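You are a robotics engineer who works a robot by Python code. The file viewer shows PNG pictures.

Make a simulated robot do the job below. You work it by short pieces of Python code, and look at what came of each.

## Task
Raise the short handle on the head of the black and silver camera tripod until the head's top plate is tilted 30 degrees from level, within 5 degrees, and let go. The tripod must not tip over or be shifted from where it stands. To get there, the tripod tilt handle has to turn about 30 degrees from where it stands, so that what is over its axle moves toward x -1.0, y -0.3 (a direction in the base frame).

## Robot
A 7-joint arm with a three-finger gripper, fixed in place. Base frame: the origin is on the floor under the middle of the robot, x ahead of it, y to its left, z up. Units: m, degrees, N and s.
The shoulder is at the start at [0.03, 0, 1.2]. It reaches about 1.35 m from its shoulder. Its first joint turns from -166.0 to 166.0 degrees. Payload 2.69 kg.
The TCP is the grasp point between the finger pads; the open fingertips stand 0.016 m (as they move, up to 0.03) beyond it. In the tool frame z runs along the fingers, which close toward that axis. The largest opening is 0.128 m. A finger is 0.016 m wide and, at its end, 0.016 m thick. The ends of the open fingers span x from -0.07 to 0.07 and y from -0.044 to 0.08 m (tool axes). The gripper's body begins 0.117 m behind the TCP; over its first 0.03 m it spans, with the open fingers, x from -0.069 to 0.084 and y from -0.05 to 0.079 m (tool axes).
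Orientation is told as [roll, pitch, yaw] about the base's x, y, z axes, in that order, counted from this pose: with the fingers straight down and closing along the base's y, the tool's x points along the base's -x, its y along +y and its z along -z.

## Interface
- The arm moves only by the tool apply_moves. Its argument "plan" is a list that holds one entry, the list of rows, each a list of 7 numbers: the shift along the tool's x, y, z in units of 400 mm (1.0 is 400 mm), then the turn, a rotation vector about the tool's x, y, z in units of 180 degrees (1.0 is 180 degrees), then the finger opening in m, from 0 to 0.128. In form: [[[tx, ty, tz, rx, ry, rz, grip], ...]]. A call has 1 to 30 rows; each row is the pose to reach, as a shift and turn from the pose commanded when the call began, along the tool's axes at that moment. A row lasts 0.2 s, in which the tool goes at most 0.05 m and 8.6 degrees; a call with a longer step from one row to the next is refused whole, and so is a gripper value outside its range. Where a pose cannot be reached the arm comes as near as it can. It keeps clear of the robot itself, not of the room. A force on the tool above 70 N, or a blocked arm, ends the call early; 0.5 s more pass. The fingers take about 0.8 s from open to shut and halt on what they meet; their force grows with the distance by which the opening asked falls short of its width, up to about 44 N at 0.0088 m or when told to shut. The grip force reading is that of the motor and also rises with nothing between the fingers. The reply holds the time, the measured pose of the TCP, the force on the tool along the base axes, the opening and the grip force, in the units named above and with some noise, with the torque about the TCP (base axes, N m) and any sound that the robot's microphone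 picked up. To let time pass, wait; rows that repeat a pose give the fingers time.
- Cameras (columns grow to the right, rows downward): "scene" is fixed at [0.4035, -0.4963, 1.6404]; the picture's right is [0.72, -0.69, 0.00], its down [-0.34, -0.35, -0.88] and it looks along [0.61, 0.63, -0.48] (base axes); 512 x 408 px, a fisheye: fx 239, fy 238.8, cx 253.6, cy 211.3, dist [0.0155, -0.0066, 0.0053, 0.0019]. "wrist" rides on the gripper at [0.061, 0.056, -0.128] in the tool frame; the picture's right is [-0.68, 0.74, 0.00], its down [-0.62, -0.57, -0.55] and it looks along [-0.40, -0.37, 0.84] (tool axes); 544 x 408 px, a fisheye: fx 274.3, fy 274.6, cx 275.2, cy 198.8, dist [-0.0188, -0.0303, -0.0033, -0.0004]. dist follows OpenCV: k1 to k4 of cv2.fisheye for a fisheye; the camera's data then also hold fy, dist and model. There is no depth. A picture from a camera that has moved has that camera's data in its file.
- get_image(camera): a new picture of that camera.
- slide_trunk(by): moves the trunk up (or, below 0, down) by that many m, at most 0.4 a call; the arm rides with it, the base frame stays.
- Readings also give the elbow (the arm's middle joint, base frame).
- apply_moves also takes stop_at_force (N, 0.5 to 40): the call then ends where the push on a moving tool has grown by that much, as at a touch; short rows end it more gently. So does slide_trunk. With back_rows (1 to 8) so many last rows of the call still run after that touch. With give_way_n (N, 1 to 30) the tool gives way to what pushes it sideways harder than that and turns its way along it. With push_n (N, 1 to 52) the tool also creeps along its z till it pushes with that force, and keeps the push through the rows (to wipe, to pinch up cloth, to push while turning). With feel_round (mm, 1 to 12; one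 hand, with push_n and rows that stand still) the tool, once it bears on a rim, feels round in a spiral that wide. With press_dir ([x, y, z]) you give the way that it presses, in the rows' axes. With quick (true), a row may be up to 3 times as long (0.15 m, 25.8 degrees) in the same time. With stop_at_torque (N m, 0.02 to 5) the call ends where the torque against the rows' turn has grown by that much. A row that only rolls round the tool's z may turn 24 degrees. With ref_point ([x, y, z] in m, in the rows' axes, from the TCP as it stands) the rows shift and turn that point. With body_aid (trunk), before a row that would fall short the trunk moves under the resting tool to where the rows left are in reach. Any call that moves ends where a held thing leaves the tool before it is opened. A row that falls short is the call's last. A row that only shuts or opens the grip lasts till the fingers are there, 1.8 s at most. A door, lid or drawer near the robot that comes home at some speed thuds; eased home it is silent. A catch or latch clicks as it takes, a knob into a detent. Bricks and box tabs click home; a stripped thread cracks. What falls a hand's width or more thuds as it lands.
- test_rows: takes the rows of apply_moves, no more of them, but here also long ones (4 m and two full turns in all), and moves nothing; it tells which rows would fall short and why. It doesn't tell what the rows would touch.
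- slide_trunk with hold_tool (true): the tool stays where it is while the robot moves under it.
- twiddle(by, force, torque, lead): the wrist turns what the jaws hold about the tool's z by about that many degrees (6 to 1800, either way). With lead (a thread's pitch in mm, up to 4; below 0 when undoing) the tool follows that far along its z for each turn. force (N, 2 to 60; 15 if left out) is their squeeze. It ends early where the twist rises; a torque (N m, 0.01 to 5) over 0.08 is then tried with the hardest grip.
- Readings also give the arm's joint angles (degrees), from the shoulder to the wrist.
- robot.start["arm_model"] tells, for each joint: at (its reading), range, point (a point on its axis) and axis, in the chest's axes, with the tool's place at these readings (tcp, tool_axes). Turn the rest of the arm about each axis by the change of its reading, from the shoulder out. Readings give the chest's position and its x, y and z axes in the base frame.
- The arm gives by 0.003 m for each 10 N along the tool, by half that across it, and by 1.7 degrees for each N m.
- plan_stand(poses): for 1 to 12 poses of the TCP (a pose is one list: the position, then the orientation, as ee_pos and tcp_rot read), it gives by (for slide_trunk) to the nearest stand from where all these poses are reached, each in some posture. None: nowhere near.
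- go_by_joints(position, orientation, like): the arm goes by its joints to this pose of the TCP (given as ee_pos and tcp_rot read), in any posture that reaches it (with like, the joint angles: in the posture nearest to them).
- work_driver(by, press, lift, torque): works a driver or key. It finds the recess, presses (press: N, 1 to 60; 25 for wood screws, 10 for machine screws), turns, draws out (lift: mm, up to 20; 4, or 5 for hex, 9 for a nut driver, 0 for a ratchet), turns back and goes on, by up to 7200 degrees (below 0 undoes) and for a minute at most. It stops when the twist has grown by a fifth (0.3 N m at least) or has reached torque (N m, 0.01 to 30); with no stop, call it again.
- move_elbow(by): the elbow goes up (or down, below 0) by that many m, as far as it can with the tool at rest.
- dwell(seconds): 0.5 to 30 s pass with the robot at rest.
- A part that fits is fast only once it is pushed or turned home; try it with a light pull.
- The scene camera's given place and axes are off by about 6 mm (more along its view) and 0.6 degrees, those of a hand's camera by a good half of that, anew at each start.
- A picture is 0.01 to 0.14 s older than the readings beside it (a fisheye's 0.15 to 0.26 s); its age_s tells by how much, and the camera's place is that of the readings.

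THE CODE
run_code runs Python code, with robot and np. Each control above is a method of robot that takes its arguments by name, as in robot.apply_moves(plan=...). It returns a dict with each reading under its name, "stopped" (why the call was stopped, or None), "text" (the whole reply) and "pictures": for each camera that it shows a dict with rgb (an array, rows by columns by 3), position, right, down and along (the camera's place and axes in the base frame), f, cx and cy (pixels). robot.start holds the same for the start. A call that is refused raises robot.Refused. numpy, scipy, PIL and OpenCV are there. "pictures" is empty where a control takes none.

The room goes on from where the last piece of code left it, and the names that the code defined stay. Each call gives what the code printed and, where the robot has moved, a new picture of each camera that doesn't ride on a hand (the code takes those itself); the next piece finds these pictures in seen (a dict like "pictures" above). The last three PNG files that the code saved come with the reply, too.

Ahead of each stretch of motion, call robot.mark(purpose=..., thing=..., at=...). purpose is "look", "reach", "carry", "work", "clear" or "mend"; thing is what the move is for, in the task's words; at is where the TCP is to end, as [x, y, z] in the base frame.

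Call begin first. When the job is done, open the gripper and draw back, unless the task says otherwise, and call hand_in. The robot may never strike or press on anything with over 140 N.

Request:
begin()

```text
The code runs in /workdir/runs/start0.
clock: 0.0
ee_pos: [0.4158, 0.5072, 1.1628]
tcp_rot: [0.0, 0.0, 0.0]
ft_force: [-0.2, 0.0, -1.1]
wrist_torque: [0.0, -0.03, -0.01]
gripper_width: 0.1277
gripper_force: 0.2
joint angles: [-52.8, 2.4, 28.0, 93.6, 0.0, 56.0, 52.8]
elbow: [0.1453, 0.1481, 1.688]
trunk travel left (down, up): [-0.147, 0.203]
chest position: [0.0006, 0.0005, 1.1995]
chest axes: [[1.0, -0.0003, 0.0], [0.0003, 1.0, -0.0001], [0.0, 0.0001, 1.0]]
at 0 s; pictures: scene
```

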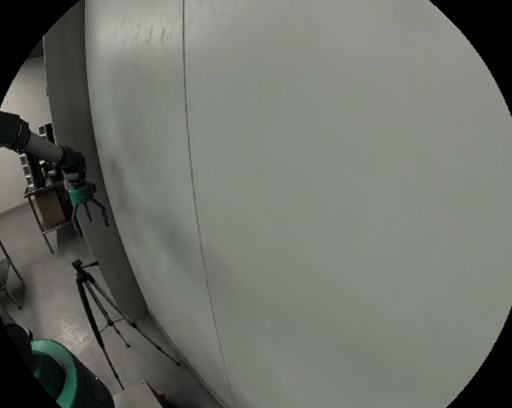

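```python
import numpy as np, cv2
from PIL import Image
print(robot.start.keys())
print(robot.start['arm_model'])
s=robot.get_image(camera='scene'); w=robot.get_image(camera='wrist')
S0=s['pictures']['scene']; W0=w['pictures']['wrist']
for P in (S0,W0):
    print({k:v for k,v in P.items() if k!='rgb'})
Image.fromarray(S0['rgb']).crop((40,230,200,400)).resize((960,1020),Image.LANCZOS).save('s0.png')
Image.fromarray(W0['rgb']).resize((1088,816),Image.LANCZOS).save('w0.png')
print(w['text'])
```

```text
dict_keys(['stopped', 'text', 'clock', 'ee_pos', 'tcp_rot', 'ft_force', 'wrist_torque', 'gripper_width', 'gripper_force', 'joint angles', 'elbow', 'trunk travel left (down, up)', 'chest position', 'chest axes', 'pictures', 'arm_model'])
{'at': [-52.84, 2.44, 27.96, 93.61, 0.0, 55.99, 52.85], 'range': [[-164.0, 164.0], [-84.0, 118.0], [-26.0, 95.0], [2.0, 147.0], [-164.0, 164.0], [-115.0, 115.0], [-172.0, 172.0]], 'point': [[0.0299, -0.0001, -0.1777], [0.0299, -0.0001, 0.0003], [0.037, 0.0092, 0.2756], [0.1447, 0.1512, 0.4906], [0.2414, 0.2789, 0.4368], [0.4147, 0.5075, 0.2434], [0.4147, 0.5075, 0.1734]], 'axis': [[0.0, 0.0001, -1.0], [-0.7969, 0.6041, 0.0], [-0.7969, 0.6041, 0.0], [-0.7969, 0.6041, 0.0], [0.5008, 0.6607, -0.5592], [-0.797, 0.604, 0.0], [0.0001, 0.0002, -1.0]], 'slides': [False, False, False, False, False, False, False], 'tcp': [0.4147, 0.5075, -0.0366], 'tool_axes': [[-1.0, 0.0002, -0.0001], [0.0002, 1.0, 0.0002], [0.0001, 0.0002, -1.0]]}
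{'position': array([ 0.4035, -0.4963,  1.6404]), 'right': array([ 0.7196, -0.6944,  0.    ]), 'down': array([-0.3352, -0.3474, -0.8758]), 'along': array([ 0.6081,  0.6302, -0.4827]), 'f': 239.0, 'cx': 253.6, 'cy': 211.3, 'fy': 238.8, 'dist': array([ 0.0155, -0.0066,  0.0053,  0.0019]), 'model': 'fisheye', 'age_s': 0.153}
{'position': array([0.3541, 0.5631, 1.2904]), 'right': array([ 0.6772,  0.7358, -0.0011]), 'down': array([ 0.6156, -0.5658,  0.5485]), 'along': array([ 0.403 , -0.3721, -0.8362]), 'f': 274.3, 'cx': 275.2, 'cy': 198.8, 'fy': 274.6, 'dist': array([-0.0188, -0.0303, -0.0033, -0.0004]), 'model': 'fisheye', 'age_s': 0.216}
taken
at 0 s; pictures: s0.png, w0.png
```

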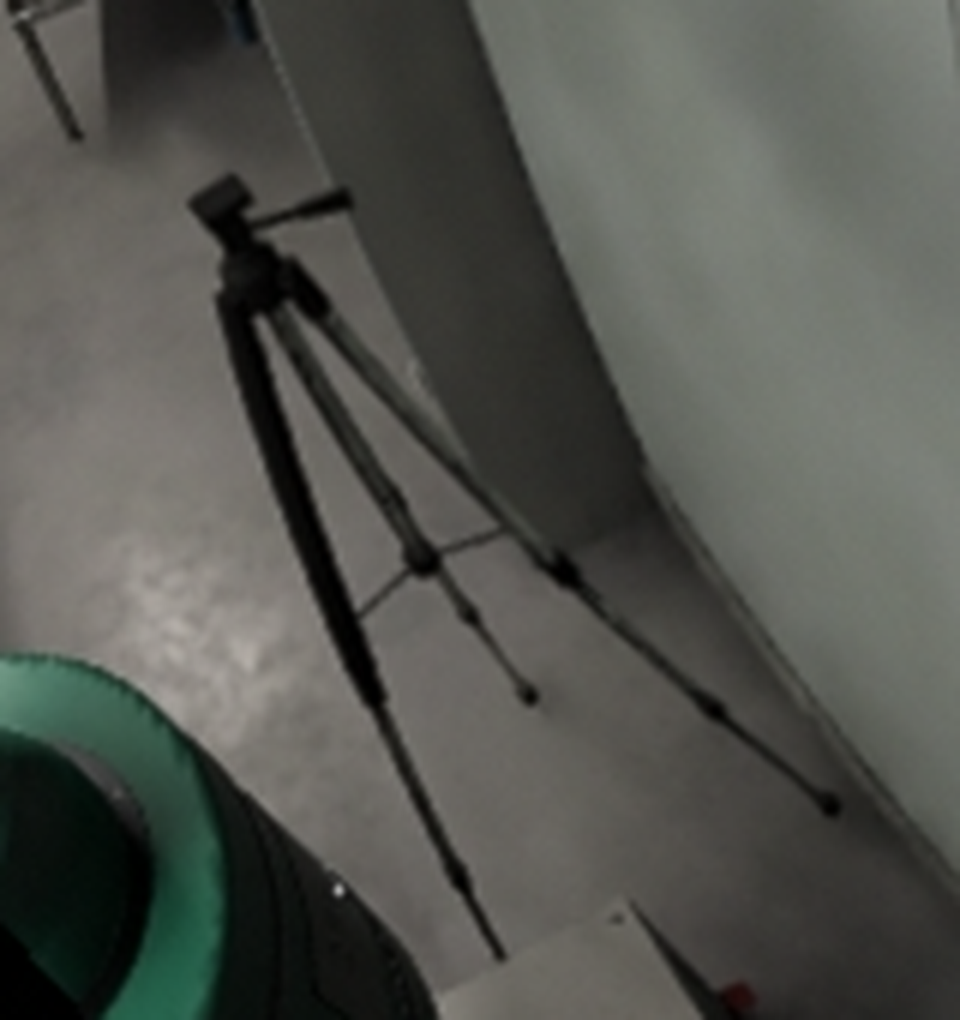

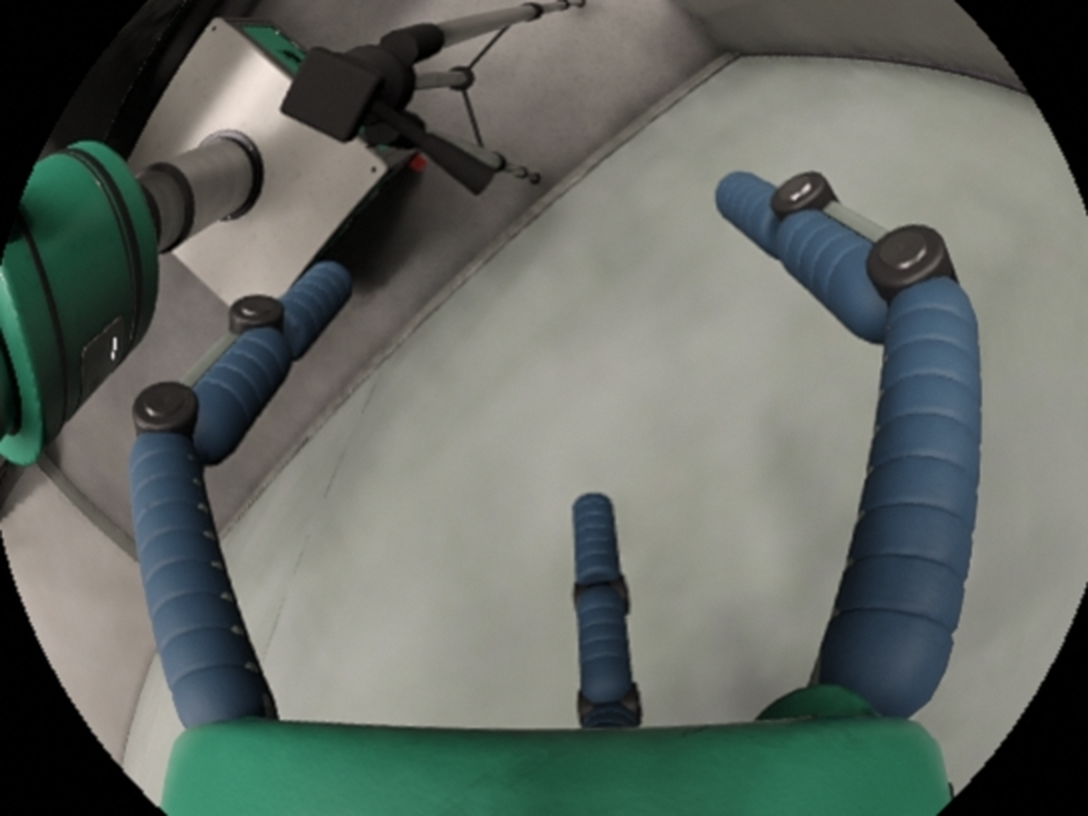

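```python
from scipy.spatial.transform import Rotation as Rot
from scipy.optimize import least_squares
from PIL import ImageDraw
def avg(cam,n=12):
    ps=[robot.get_image(camera=cam)['pictures'][cam] for _ in range(n)]
    P=dict(ps[0]); P['rgb']=np.mean([p['rgb'].astype(float) for p in ps],0)
    for k in ('position','right','down','along'):
        P[k]=np.mean([p[k] for p in ps],0)
    return P
def ray(P,u,v):
    x=(u-P['cx'])/P['f']; y=(v-P['cy'])/P['fy']; td=np.hypot(x,y); k=P['dist']; t=td
    for _ in range(30):
        t-= (t*(1+k[0]*t**2+k[1]*t**4+k[2]*t**6+k[3]*t**8)-td)/(1+3*k[0]*t**2+5*k[1]*t**4+7*k[2]*t**6+9*k[3]*t**8)
    d=np.sin(t)*(x*P['right']+y*P['down'])/td+np.cos(t)*P['along']
    return d/np.linalg.norm(d)
def proj(P,X):
    X=np.asarray(X,float)-P['position']
    x=X@P['right'];y=X@P['down'];z=X@P['along']; r=np.hypot(x,y); t=np.arctan2(r,z);k=P['dist']
    td=t*(1+k[0]*t**2+k[1]*t**4+k[2]*t**6+k[3]*t**8)
    return np.stack([P['cx']+P['f']*td*x/r,P['cy']+P['fy']*td*y/r],-1)
def tri(obs):
    A=np.zeros((3,3));b=np.zeros(3)
    for P,u,v in obs:
        d=ray(P,u,v);M=np.eye(3)-np.outer(d,d);A+=M;b+=M@P['position']
    X=np.linalg.solve(A,b)
    return X,[np.round(proj(P,X)-[u,v],1) for P,u,v in obs]
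def zoom(P,box,sc,name,gamma=0.6,pts=None,lines=None,step=10):
    im=(255*(np.clip(P['rgb'],0,255)/255.)**gamma).astype(np.uint8)
    I=Image.fromarray(im).crop(box); I=I.resize((I.width*sc,I.height*sc),Image.BICUBIC)
    D=ImageDraw.Draw(I)
    f=lambda u,v:((u-box[0]+.5)*sc,(v-box[1]+.5)*sc)
    for u in range(-(-box[0]//step)*step,box[2],step):
        x,_=f(u,0);D.line([x,0,x,8],fill=(255,255,0));D.text((x+2,8),str(u),fill=(255,255,0))
    for v in range(-(-box[1]//step)*step,box[3],step):
        _,y=f(0,v);D.line([0,y,8,y],fill=(255,255,0));D.text((10,y-5),str(v),fill=(255,255,0))
    if pts is not None:
        for p in pts:
            x,y=f(*p);D.ellipse([x-3,y-3,x+3,y+3],outline=(255,0,0))
    if lines is not None:
        for L in lines:
            D.line([f(*p) for p in L],fill=(0,255,255))
    I.save(name)
S0=avg('scene');W0=avg('wrist')
zoom(S0,(62,250,112,295),20,'s0.png',step=5)
zoom(W0,(130,0,280,110),8,'w0.png')
```

```text
at 0 s; pictures: s0.png, w0.png
```

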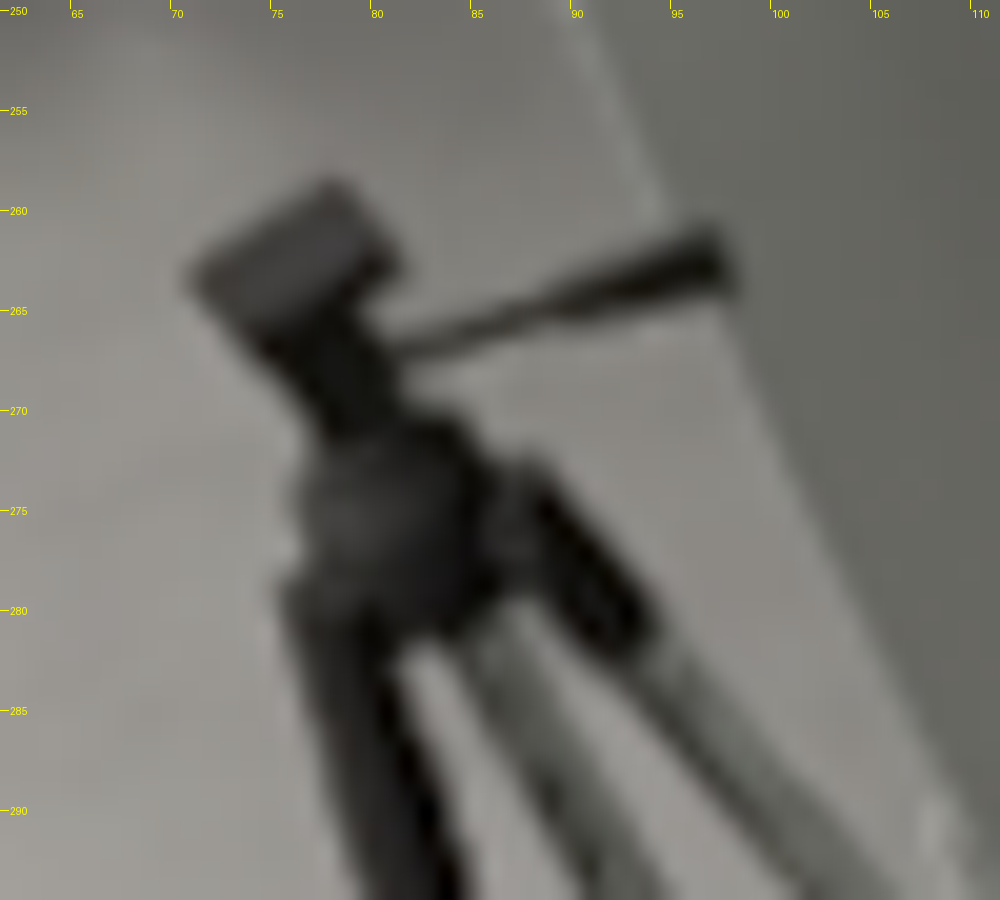

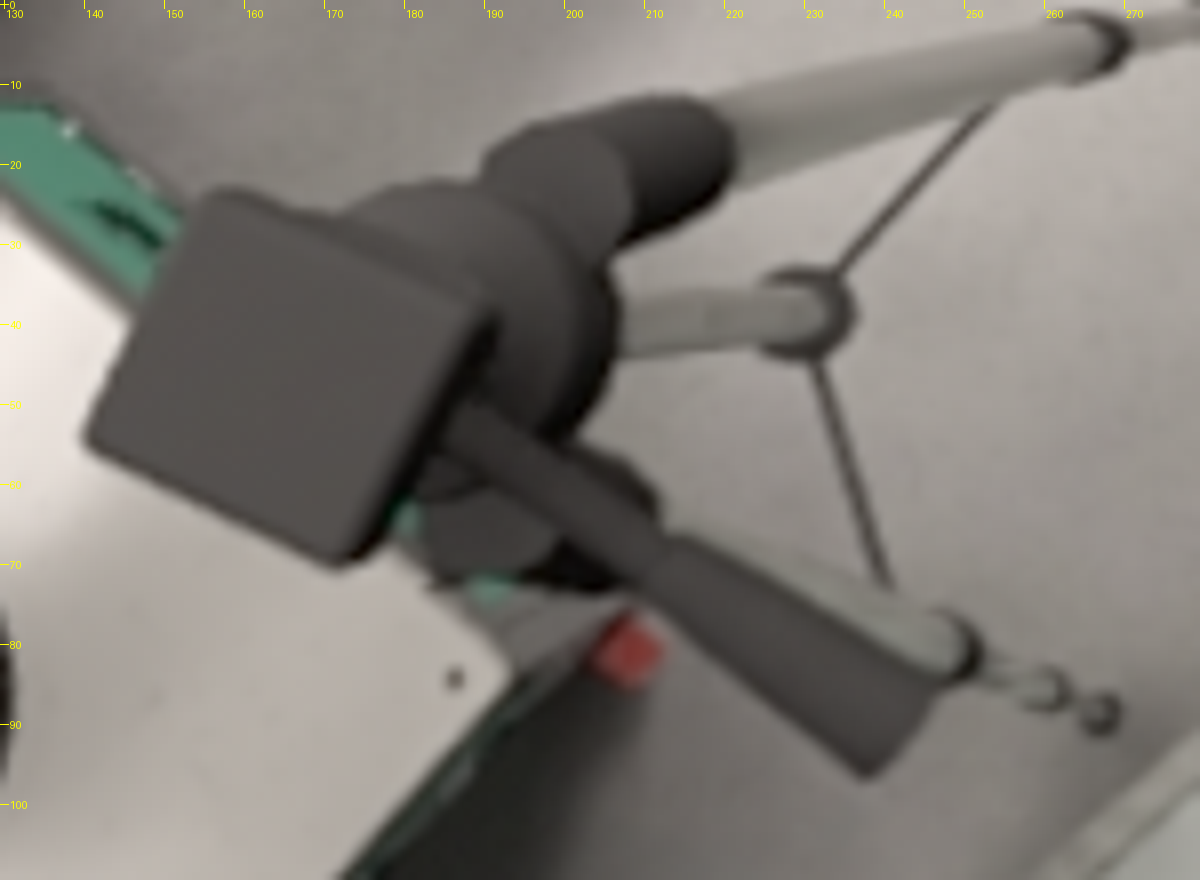

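```python
pairs={'A':((70.7,263.3),(156.5,22.8)),'B':((78.3,258.3),(188.5,37.5)),'C':((81.3,261.8),(171,70.8)),'D':((73.7,266.8),(139.7,54.3)),
'end':((97.6,262.6),(242,90.5)),'gripstart':((89,265),(211.5,69.5)),'hub':((110,322.3),(230.5,38.5)),'foot2':((177.5,363.4),(266.7,88.5)),'foot1':((127.7,345),(290,2))}
for k,(a,b) in pairs.items():
    X,e=tri([(S0,*a),(W0,*b)]);print(k,X.round(4),e)
def hit(P,u,v,z):
    d=ray(P,u,v);return P['position']+d*(z-P['position'][2])/d[2]
print('wall', [hit(W0,u/2,v/2,0).round(3) for u,v in [(725,55),(530,205),(400,330),(225,535)]])
print('wall', [hit(S0,u/6+40,v/6+230,0).round(3) for u,v in [(650,500),(960,920),(560,555),(500,960)]])
print(proj(S0,[0.4158,0.5072,1.1628]))
zoom(S0,(50,140,130,250),9,'s0.png',pts=[proj(S0,[0.4158,0.5072,1.1628]),proj(S0,W0['position'])])
```

```text
A [0.2555 0.5025 1.0404] [array([ 0.4, -0. ]), array([-1.5, -1.2])]
B [0.2956 0.5123 1.0433] [array([-0.1,  0. ]), array([0.2, 0.2])]
C [0.3047 0.4774 1.0418] [array([-0.1,  0. ]), array([0.4, 0.3])]
D [0.2646 0.4679 1.0397] [array([ 0.1, -0. ]), array([-0.5, -0.4])]
end [0.3716 0.4985 0.9895] [array([-0.3,  0.1]), array([1. , 0.9])]
gripstart [0.3299 0.4943 0.9994] [array([-0.1,  0. ]), array([0.3, 0.3])]
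hub [0.2769 0.4913 0.6119] [array([-0.5,  0.2]), array([0.8, 0.7])]
foot2 [0.5017 0.3816 0.0329] [array([-1. ,  0.8]), array([1.4, 1.3])]
foot1 [0.2596 0.7374 0.0425] [array([-0.3,  0.2]), array([0.5, 0.5])]
wall [array([0.554, 0.925, 0.   ]), array([0.541, 0.323, 0.   ]), array([ 0.543, -0.162,  0.   ]), array([ 0.563, -1.468,  0.   ])]
wall [array([0.554, 0.964, 0.   ]), array([0.549, 0.173, 0.   ]), array([0.396, 0.952, 0.   ]), array([0.06 , 0.436, 0.   ])]
[ 92.94990777 226.5921937 ]
at 0 s; pictures: s0.png
```

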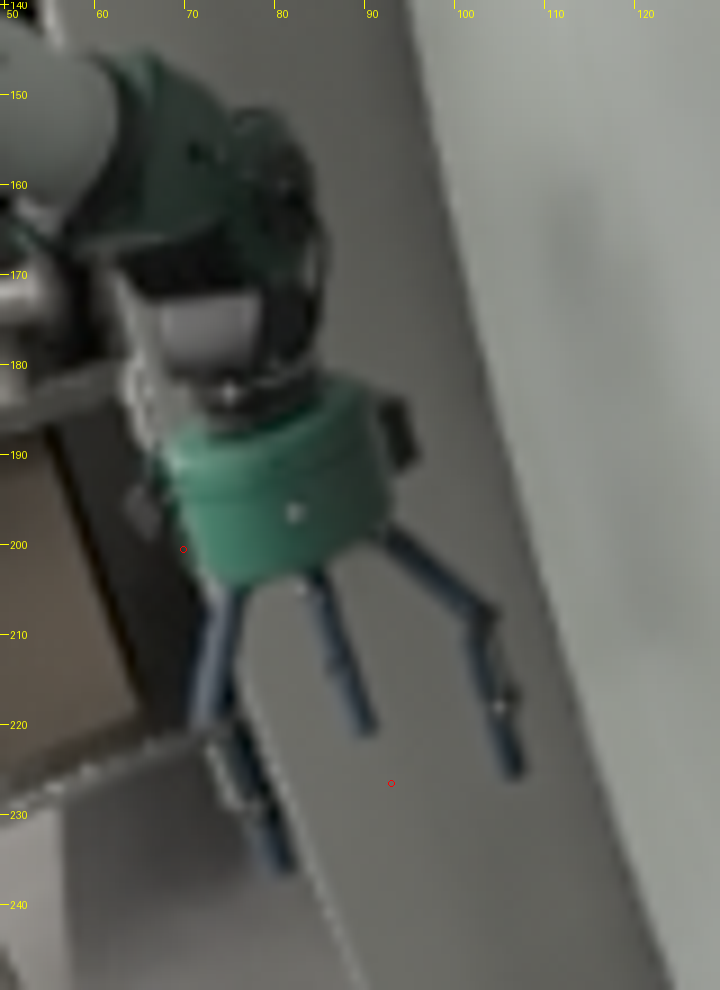

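```python
R0=np.diag([-1.,1,-1])
def Rof(rpy): return Rot.from_euler('xyz',rpy,degrees=True).as_matrix()@R0
def rpyof(R): return Rot.from_matrix(R@R0.T).as_euler('xyz',degrees=True)
cmd={'p':np.array(robot.start['ee_pos'],float),'R':Rof(robot.start['tcp_rot']),'g':0.128}
def rows_of(poses):
    out=[]
    for p,R,g in poses:
        t=cmd['R'].T@(p-cmd['p'])/0.4
        r=Rot.from_matrix(cmd['R'].T@R).as_rotvec()/np.pi
        out.append([*map(float,t),*map(float,r),float(g)])
    return out
def line(p,R,g,n):
    rv=Rot.from_matrix(cmd['R'].T@R).as_rotvec();out=[]
    for i in range(1,n+1):
        s=i/n; s=0.5*s+0.5*(3*s*s-2*s**3)
        out.append((cmd['p']+s*(p-cmd['p']),cmd['R']@Rot.from_rotvec(rv*s).as_matrix(),cmd['g']+s*(g-cmd['g'])))
    return out
def run(poses,**kw):
    r=robot.apply_moves(plan=[rows_of(poses)],**kw)
    cmd['p'],cmd['R'],cmd['g']=poses[-1]
    print(r['text']); return r
G=np.array([0.349,0.492,0.995]); Rg=Rof([0,13,5.5])
pre=G-0.09*Rg[:,2]
# test the whole way: pre, grasp, raised
ax=np.array([np.sin(np.radians(15)),-np.cos(np.radians(15)),0]); Pv=np.array([0.279,0.490,1.012])
Q=Rot.from_rotvec(ax*np.radians(30)).as_matrix()
print(robot.test_rows(plan=[rows_of([(pre,Rg,.046),(G,Rg,.046),(Pv+Q@(G-Pv),Q@Rg,.046),(Pv+Q@(pre-Pv),Q@Rg,.046)])])['text'])
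robot.mark(purpose='reach',thing='tripod tilt handle',at=G.tolist())
r=run(line(pre,Rg,0.046,7))
W1=avg('wrist');S1=avg('scene')
zoom(W1,(0,0,544,408),2,'w1.png',gamma=0.8,step=50)
zoom(S1,(50,190,130,300),9,'s1.png')
```

```text
every row is in reach
clock: 2.0
ee_pos: [0.3702, 0.494, 1.0826]
tcp_rot: [-0.1, 13.1, 5.4]
ft_force: [0.7, -0.1, -0.9]
wrist_torque: [0.04, -0.02, -0.02]
gripper_width: 0.0457
gripper_force: 0.0
joint angles: [-51.2, 6.8, 31.0, 94.6, 11.0, 57.4, 39.1]
elbow: [0.1787, 0.1839, 1.6644]
joints allow a turn about the tool's z of: [130.0, -210.0]
trunk travel left (down, up): [-0.147, 0.203]
chest position: [0.0004, 0.0002, 1.1995]
chest axes: [[1.0, -0.0003, 0.0001], [0.0003, 1.0, 0.0001], [-0.0001, -0.0001, 1.0]]
at 2 s; pictures: scene, w1.png, s1.png
```

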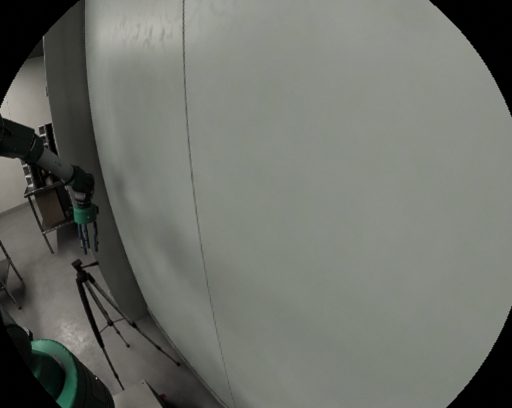

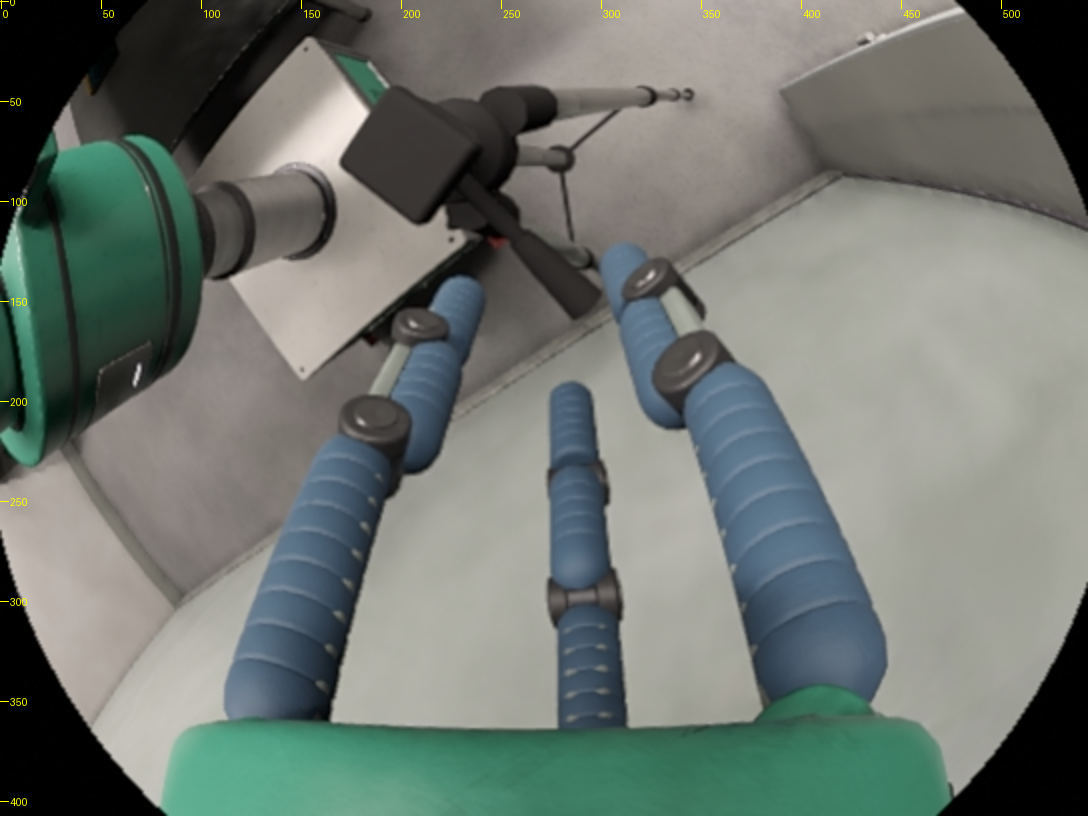

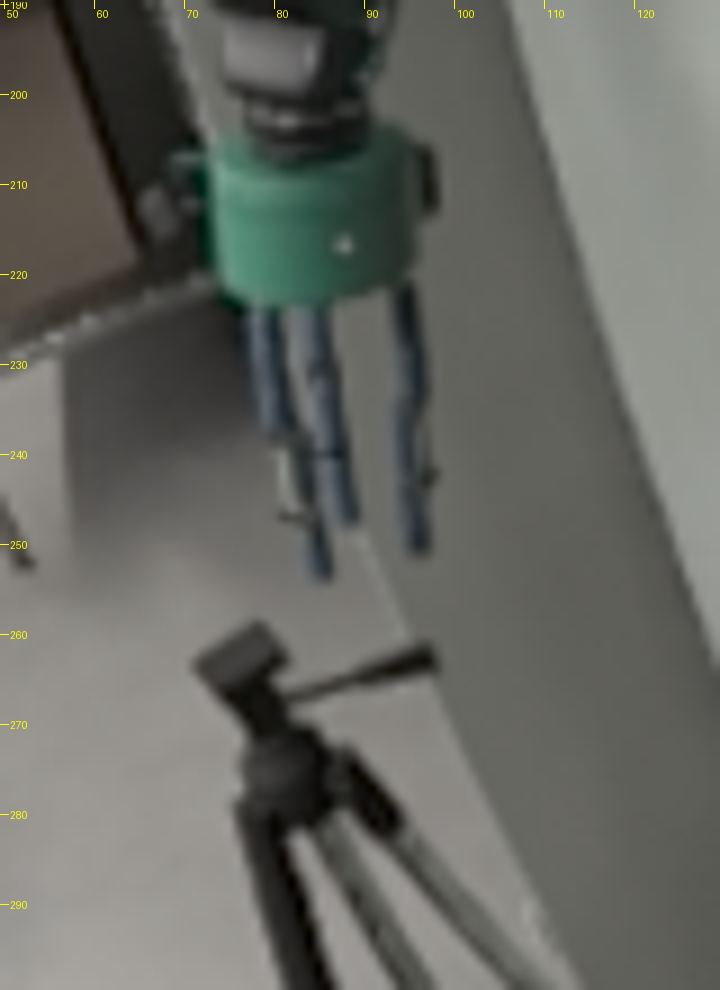

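```python
r1=r
zoom(W1,(160,30,330,170),7,'w1.png',gamma=0.5)
def toolpts(rr,L):
    R=Rof(rr['tcp_rot']);return np.array(rr['ee_pos'])+np.array(L)@R.T
def tips(g,z): 
    q=g/2+0.008
    return [[q*np.cos(a),q*np.sin(a),z] for a in np.radians([90,-30,210])]
zoom(W1,(180,100,370,270),6,'w1b.png',gamma=0.8,pts=proj(W1,toolpts(r1,tips(.0457,0.021)+[[0,0,0]])))
zoom(S1,(70,230,110,275),20,'s1.png',pts=proj(S1,toolpts(r1,tips(.0457,0.021))),step=5)
print(proj(W1,toolpts(r1,tips(.0457,0.021))),proj(W0,toolpts(robot.start,tips(.1277,0.008)))*2, proj(S0,toolpts(robot.start,tips(.1277,0.008))))
```

```text
[[314.0901144  149.82207943]
 [226.8440047  167.67734147]
 [285.21789844 219.46147338]] [[753.65140256 225.40394595]
 [316.67885538 319.07473535]
 [594.98925307 543.27483788]] [[ 91.05867083 221.77430369]
 [ 81.8771017  236.96804136]
 [107.85822723 226.4147392 ]]
at 2 s; pictures: w1.png, w1b.png, s1.png
```

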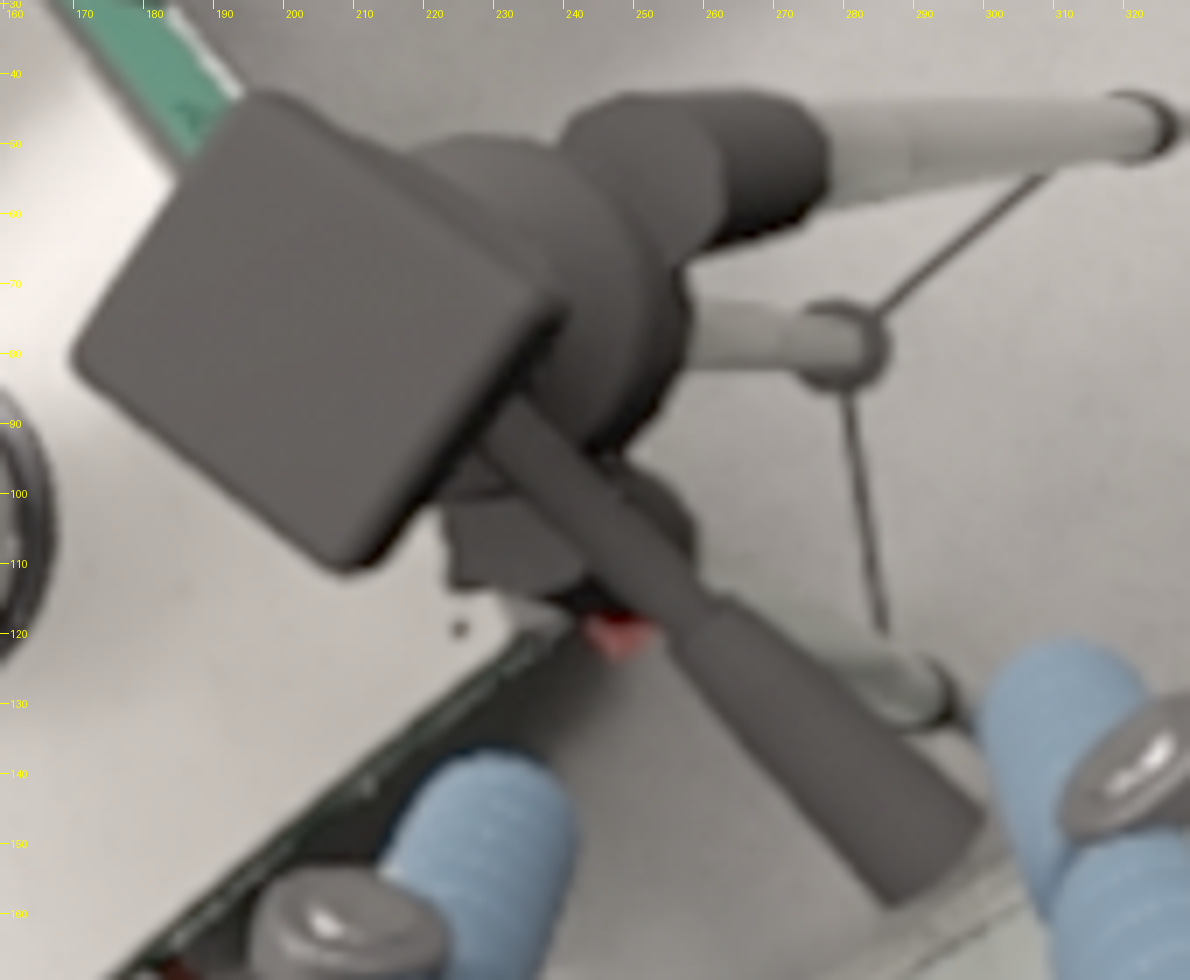

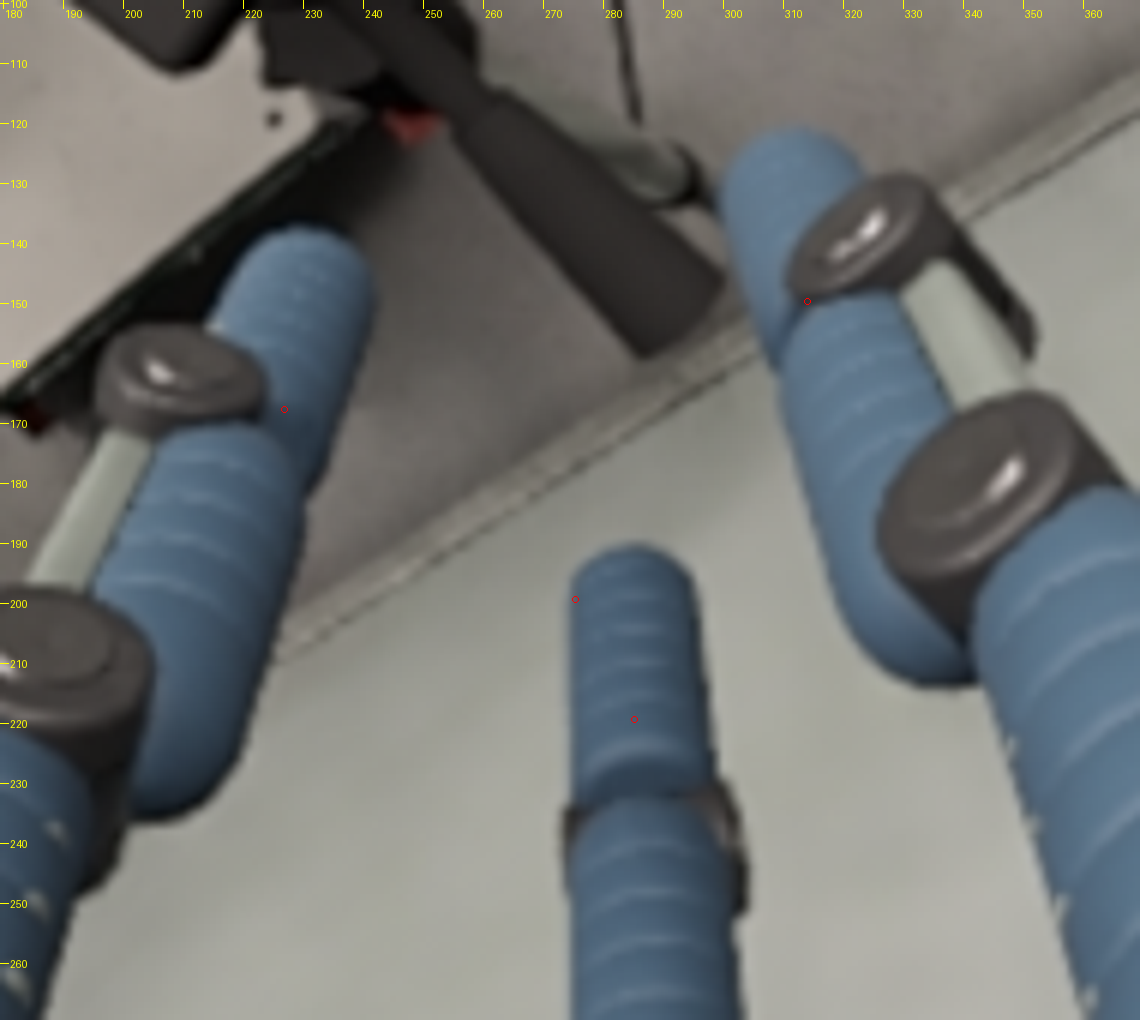

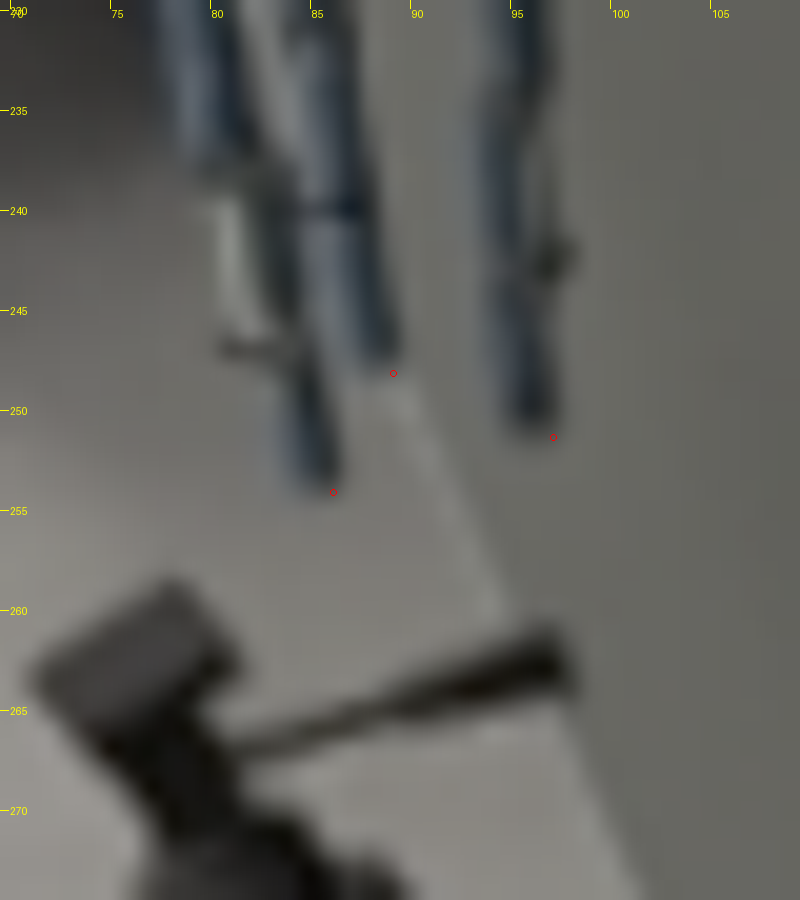

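```python
zoom(W0,(90,0,400,170),4,'a.png',gamma=0.7)
zoom(W1,(140,0,450,200),4,'b.png',gamma=0.7)
zoom(S0,(95,295,205,408),10,'c.png',gamma=0.6,step=5)
```

```text
at 2 s; pictures: a.png, b.png, c.png
```

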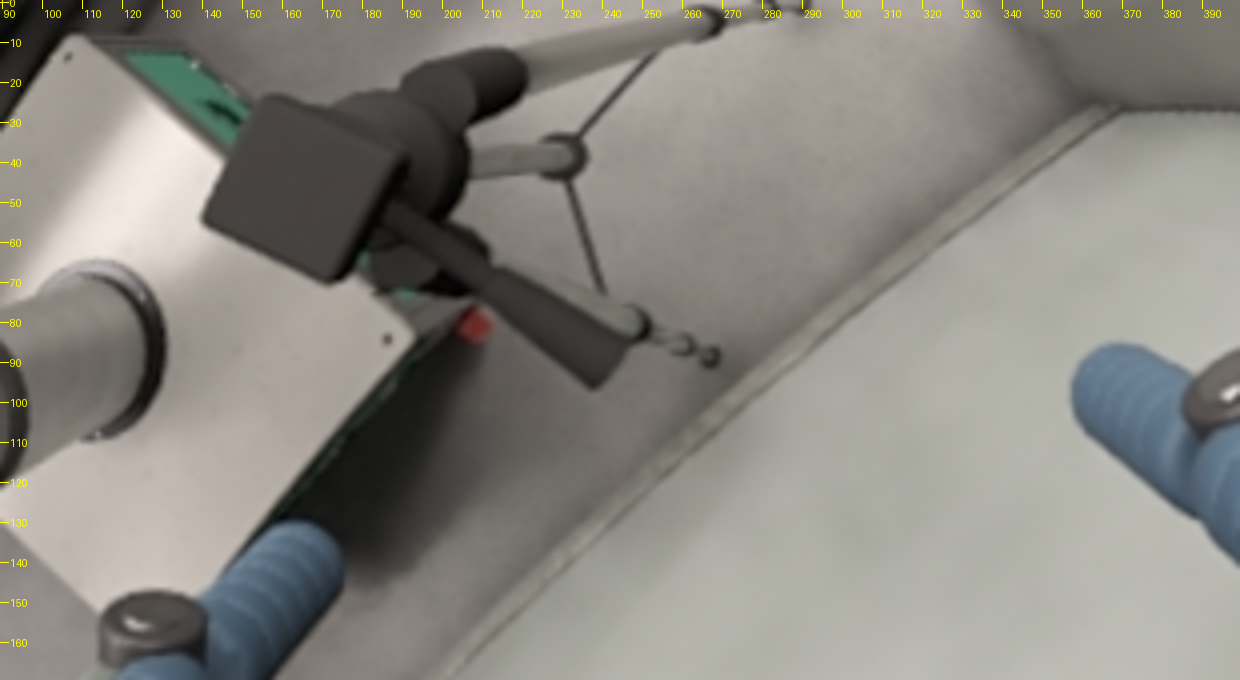

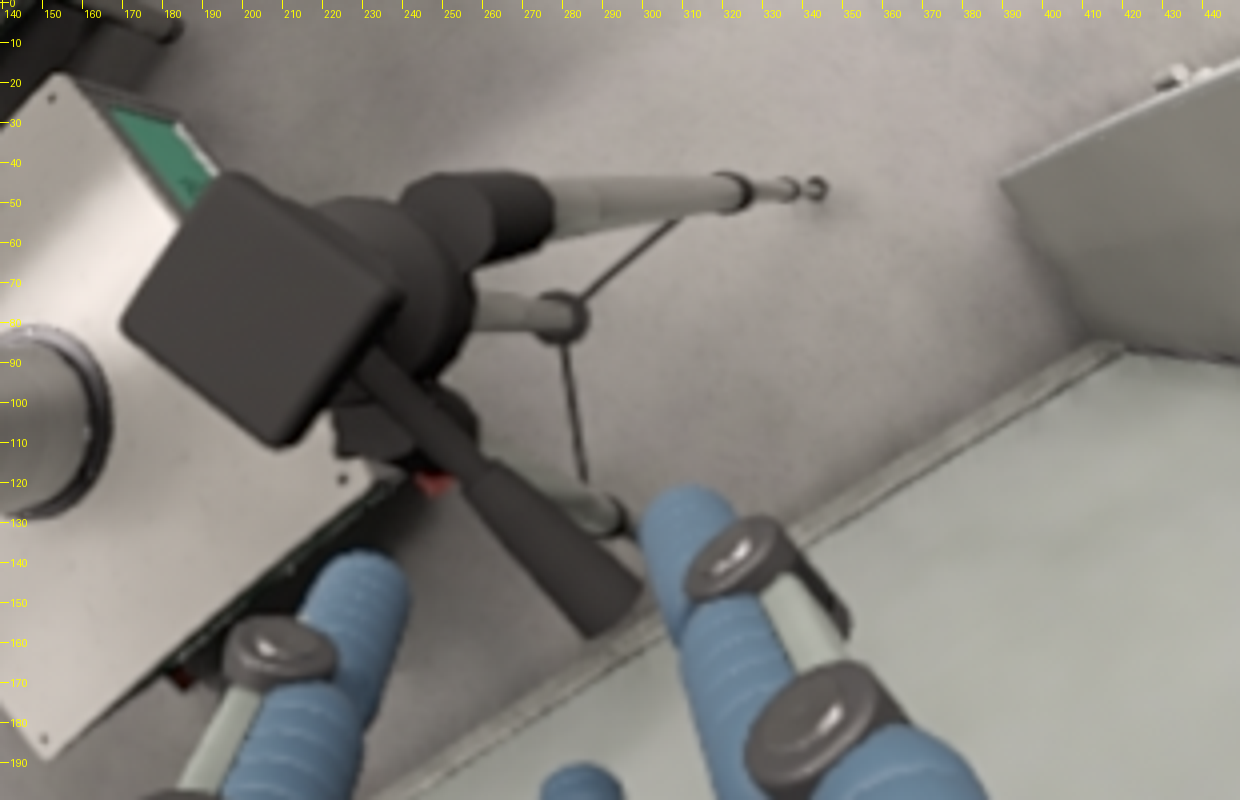

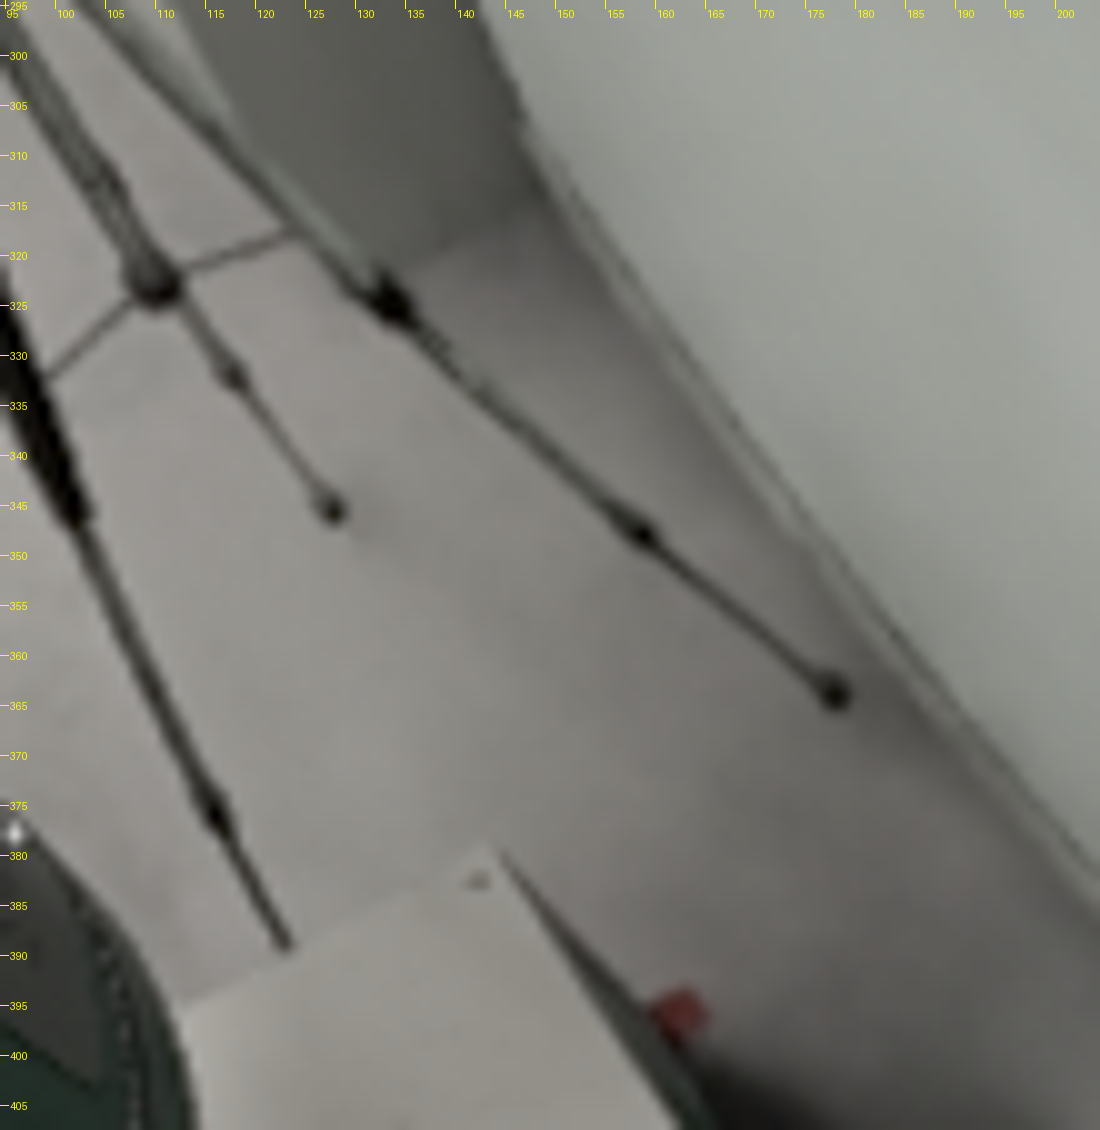

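```python
def adj(P,x):
    C=np.stack([P['right'],P['down'],P['along']],1); U,_,Vt=np.linalg.svd(C);C=U@Vt
    C2=C@Rot.from_rotvec(x[3:6]).as_matrix(); Q=dict(P)
    Q['position']=P['position']+C@x[:3];Q['right'],Q['down'],Q['along']=C2.T
    return Q
cams={'S':S0,'W0':W0,'W1':W1}
obs={
'A':{'S':(70.7,263.3),'W0':(156.3,21.8),'W1':(196.5,40.7)},
'B':{'S':(78.3,258.3),'W0':(188.3,37.7),'W1':(237,72)},
'C':{'W0':(170.8,71.3),'W1':(207,112.3)},
'D':{'W0':(139.2,54.5),'W1':(168.8,81.2)},
'end':{'S':(97.8,262.6),'W0':(242.2,90.7),'W1':(293.3,153)},
'gs':{'S':(88.8,265.0),'W0':(211.5,69.5),'W1':(258,117.7)},
'hub':{'S':(109.7,322.6),'W0':(229.8,38.6),'W1':(279.5,78.8)},
'foot1':{'S':(127.6,345.3),'W0':(289.5,1),'W1':(343.5,46.5)},
'foot2':{'S':(177.9,363.7),'W0':(266.8,88.6)},
'screw':{'S':(142.3,382.5),'W0':(186.3,84.2),'W1':(225.2,119.3)},
'screw2':{'W0':(106.4,13.7),'W1':(152.4,23.9)},
'red':{'S':(162.5,396),'W0':(208,80.8)},
'corner':{'S':(147.3,307),'W0':(370,27),'W1':(421.5,86.3)},
'clamp':{'S':(133.5,324.7),'W0':(247.5,80.5),'W1':(290.5,128.3)},
}
tipobs=[('W0',robot.start,0,[(369.5,97.5),(163.8,141),(296.3,256)]),('W1',r1,1,[(311.7,133),(230.3,148.5),(285,200.5)]),
('S',robot.start,0,[(90.0,220.3),(80.9,235.3),(106.6,224.8)]),('S',r1,1,[(88.2,246.8),(85.0,252.6),(95.9,249.7)])]
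def BA(sz,verbose=True):
    names=list(obs); wn=[k for k in cams if k!='S']
    X0=[tri([(cams[c],*uv) for c,uv in obs[n].items()])[0] for n in names]
    nb=16+6*len(wn)
    def unpack(x):
        cs={'S':adj(cams['S'],x[:6])}
        for i,k in enumerate(wn): cs[k]=adj(cams[k],x[6:12]+x[16+6*i:22+6*i])
        return cs,x[nb:].reshape(-1,3)
    def res(x):
        cs,X=unpack(x);e=[]
        for n,p in zip(names,X):
            for c,uv in obs[n].items(): e+=list((proj(cs[c],p)-uv)/(0.35 if c=='S' else 0.5))
        for c,rr,i,uv in tipobs:
            e+=list(((proj(cs[c],toolpts(rr,tips(rr['gripper_width']+2*x[14+i],[.008,.021][i]+x[12+i])))-uv)/(0.35 if c=='S' else 0.7)).ravel())
        e+=list(x[:3]/.006)+list(x[3:6]/.01)+list(x[6:9]/.0035)+list(x[9:12]/.006)+list(x[12:14]/sz)+list(x[14:16]/.002)
        for i in range(len(wn)): e+=list(x[16+6*i:19+6*i]/.0003)+list(x[19+6*i:22+6*i]/.001)
        return np.array(e)
    s=least_squares(res,np.r_[np.zeros(nb),np.ravel(X0)],x_scale=0.01)
    cs,X=unpack(s.x); sd=np.sqrt(np.diag(np.linalg.inv(s.jac.T@s.jac)))
    if verbose:
        print('cost',s.cost,'S',s.x[:3].round(4),np.degrees(s.x[3:6]).round(2),'W',s.x[6:9].round(4),np.degrees(s.x[9:12]).round(2),'tip',s.x[12:16].round(4))
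        for n,p,q in zip(names,X,sd[nb:].reshape(-1,3)): print(n,p.round(4),q.round(4))
    return s.x,cs,dict(zip(names,X))
_=BA(0.002); xb,cs,PT=BA(0.03)
```

```text
cost 25.454967501107998 S [0.0016 0.0004 0.0031] [-0.57  0.17  0.02] W [-0.      0.0095 -0.003 ] [-0.32  0.08 -0.23] tip [ 0.0018  0.0028 -0.0012 -0.0008]
A [0.2576 0.4941 1.0347] [0.0012 0.0006 0.002 ]
B [0.2986 0.5036 1.037 ] [0.0009 0.0006 0.0021]
C [0.3067 0.4644 1.0295] [0.0024 0.005  0.0131]
D [0.2671 0.4569 1.0351] [0.004  0.0047 0.0108]
end [0.3777 0.4897 0.9831] [0.0007 0.0007 0.0023]
gs [0.3336 0.4851 0.9934] [0.0007 0.0007 0.0023]
hub [0.2779 0.481  0.6048] [0.002  0.002  0.0049]
foot1 [0.2551 0.7356 0.0158] [0.0042 0.0063 0.0144]
foot2 [0.5064 0.3689 0.0183] [0.0042 0.0044 0.0123]
screw [0.2487 0.2203 0.3258] [0.0032 0.0031 0.0072]
screw2 [-0.262   0.2123  0.3055] [0.0915 0.0509 0.143 ]
red [0.2836 0.2076 0.0499] [0.0042 0.004  0.0112]
corner [0.5642 0.9244 0.0926] [0.0043 0.0088 0.0155]
clamp [0.3901 0.4269 0.5596] [0.0021 0.0022 0.0051]
cost 19.837674189549436 S [0.0051 0.0022 0.0011] [-0.95  0.2   0.15] W [0.0008 0.0064 0.0005] [-0.13 -0.18 -0.36] tip [ 0.0091  0.0105 -0.     -0.0003]
A [0.2546 0.4941 1.028 ] [0.0015 0.0006 0.0029]
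B [0.296  0.5037 1.0298] [0.0012 0.0006 0.0031]
C [0.3043 0.4642 1.0229] [0.0026 0.005  0.0132]
D [0.2656 0.4582 1.0325] [0.0041 0.0047 0.0108]
end [0.3758 0.4895 0.9749] [0.0009 0.0007 0.0034]
gs [0.3312 0.4849 0.9856] [0.001  0.0007 0.0033]
hub [0.2728 0.4802 0.5941] [0.0026 0.002  0.0059]
foot1 [ 0.2463  0.7366 -0.0026] [0.005  0.0064 0.0156]
foot2 [0.4996 0.3659 0.0005] [0.0047 0.0045 0.0136]
screw [0.2415 0.2167 0.3141] [0.0039 0.0033 0.0081]
screw2 [-0.2733  0.2092  0.2973] [0.095  0.0525 0.1463]
red [0.2748 0.2035 0.0348] [0.005  0.0042 0.0122]
corner [0.5595 0.9279 0.0713] [0.0045 0.009  0.017 ]
clamp [0.3857 0.4255 0.5481] [0.0025 0.0022 0.0062]
at 2 s; pictures: none, as the robot has not moved
```

```python
Rg=Rof([0,13,2.5]); H=np.array([0.353,0.4872,0.9885])
G=H-0.010*Rg[:,2]-0.0065*Rg[:,1]; print(G)
robot.mark(purpose='reach',thing='tripod tilt handle',at=G.tolist())
poses=line(G,Rg,0.05,7)
# settle the sideways offset and the yaw early, before the fingertips reach the handle
p0=cmd['p'].copy();out=[]
for i,(p,R,g) in enumerate(poses):
    s=min(1,(i+1)/3.); d=(p-G)@Rg[:,2]; lat=(p0-G)-((p0-G)@Rg[:,2])*Rg[:,2]
    out.append((G+d*Rg[:,2]+(1-s)*lat,R,0.046))
r2=run(out,stop_at_force=3)
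W2=avg('wrist');S2=avg('scene')
zoom(W2,(0,0,544,408),2,'w2.png',gamma=0.7,step=50)
zoom(W2,(170,10,350,240),5,'w2b.png',gamma=0.5)
zoom(S2,(62,240,122,295),18,'s2.png',step=5)
```

```text
[0.3555309  0.48080431 0.9982437 ]
clock: 6.1
ee_pos: [0.3563, 0.4822, 0.9975]
tcp_rot: [0.1, 12.9, 2.4]
ft_force: [-0.4, -0.5, -0.7]
wrist_torque: [0.0, -0.05, 0.0]
gripper_width: 0.0457
gripper_force: 0.1
joint angles: [-51.3, 8.7, 35.4, 97.0, 13.1, 48.1, 39.4]
elbow: [0.1938, 0.2078, 1.6405]
joints allow a turn about the tool's z of: [130.0, -210.0]
trunk travel left (down, up): [-0.147, 0.203]
chest position: [0.0005, 0.0003, 1.1995]
chest axes: [[1.0, -0.0003, 0.0], [0.0003, 1.0, 0.0], [0.0, 0.0, 1.0]]
at 6 s; pictures: scene, w2.png, w2b.png, s2.png
```

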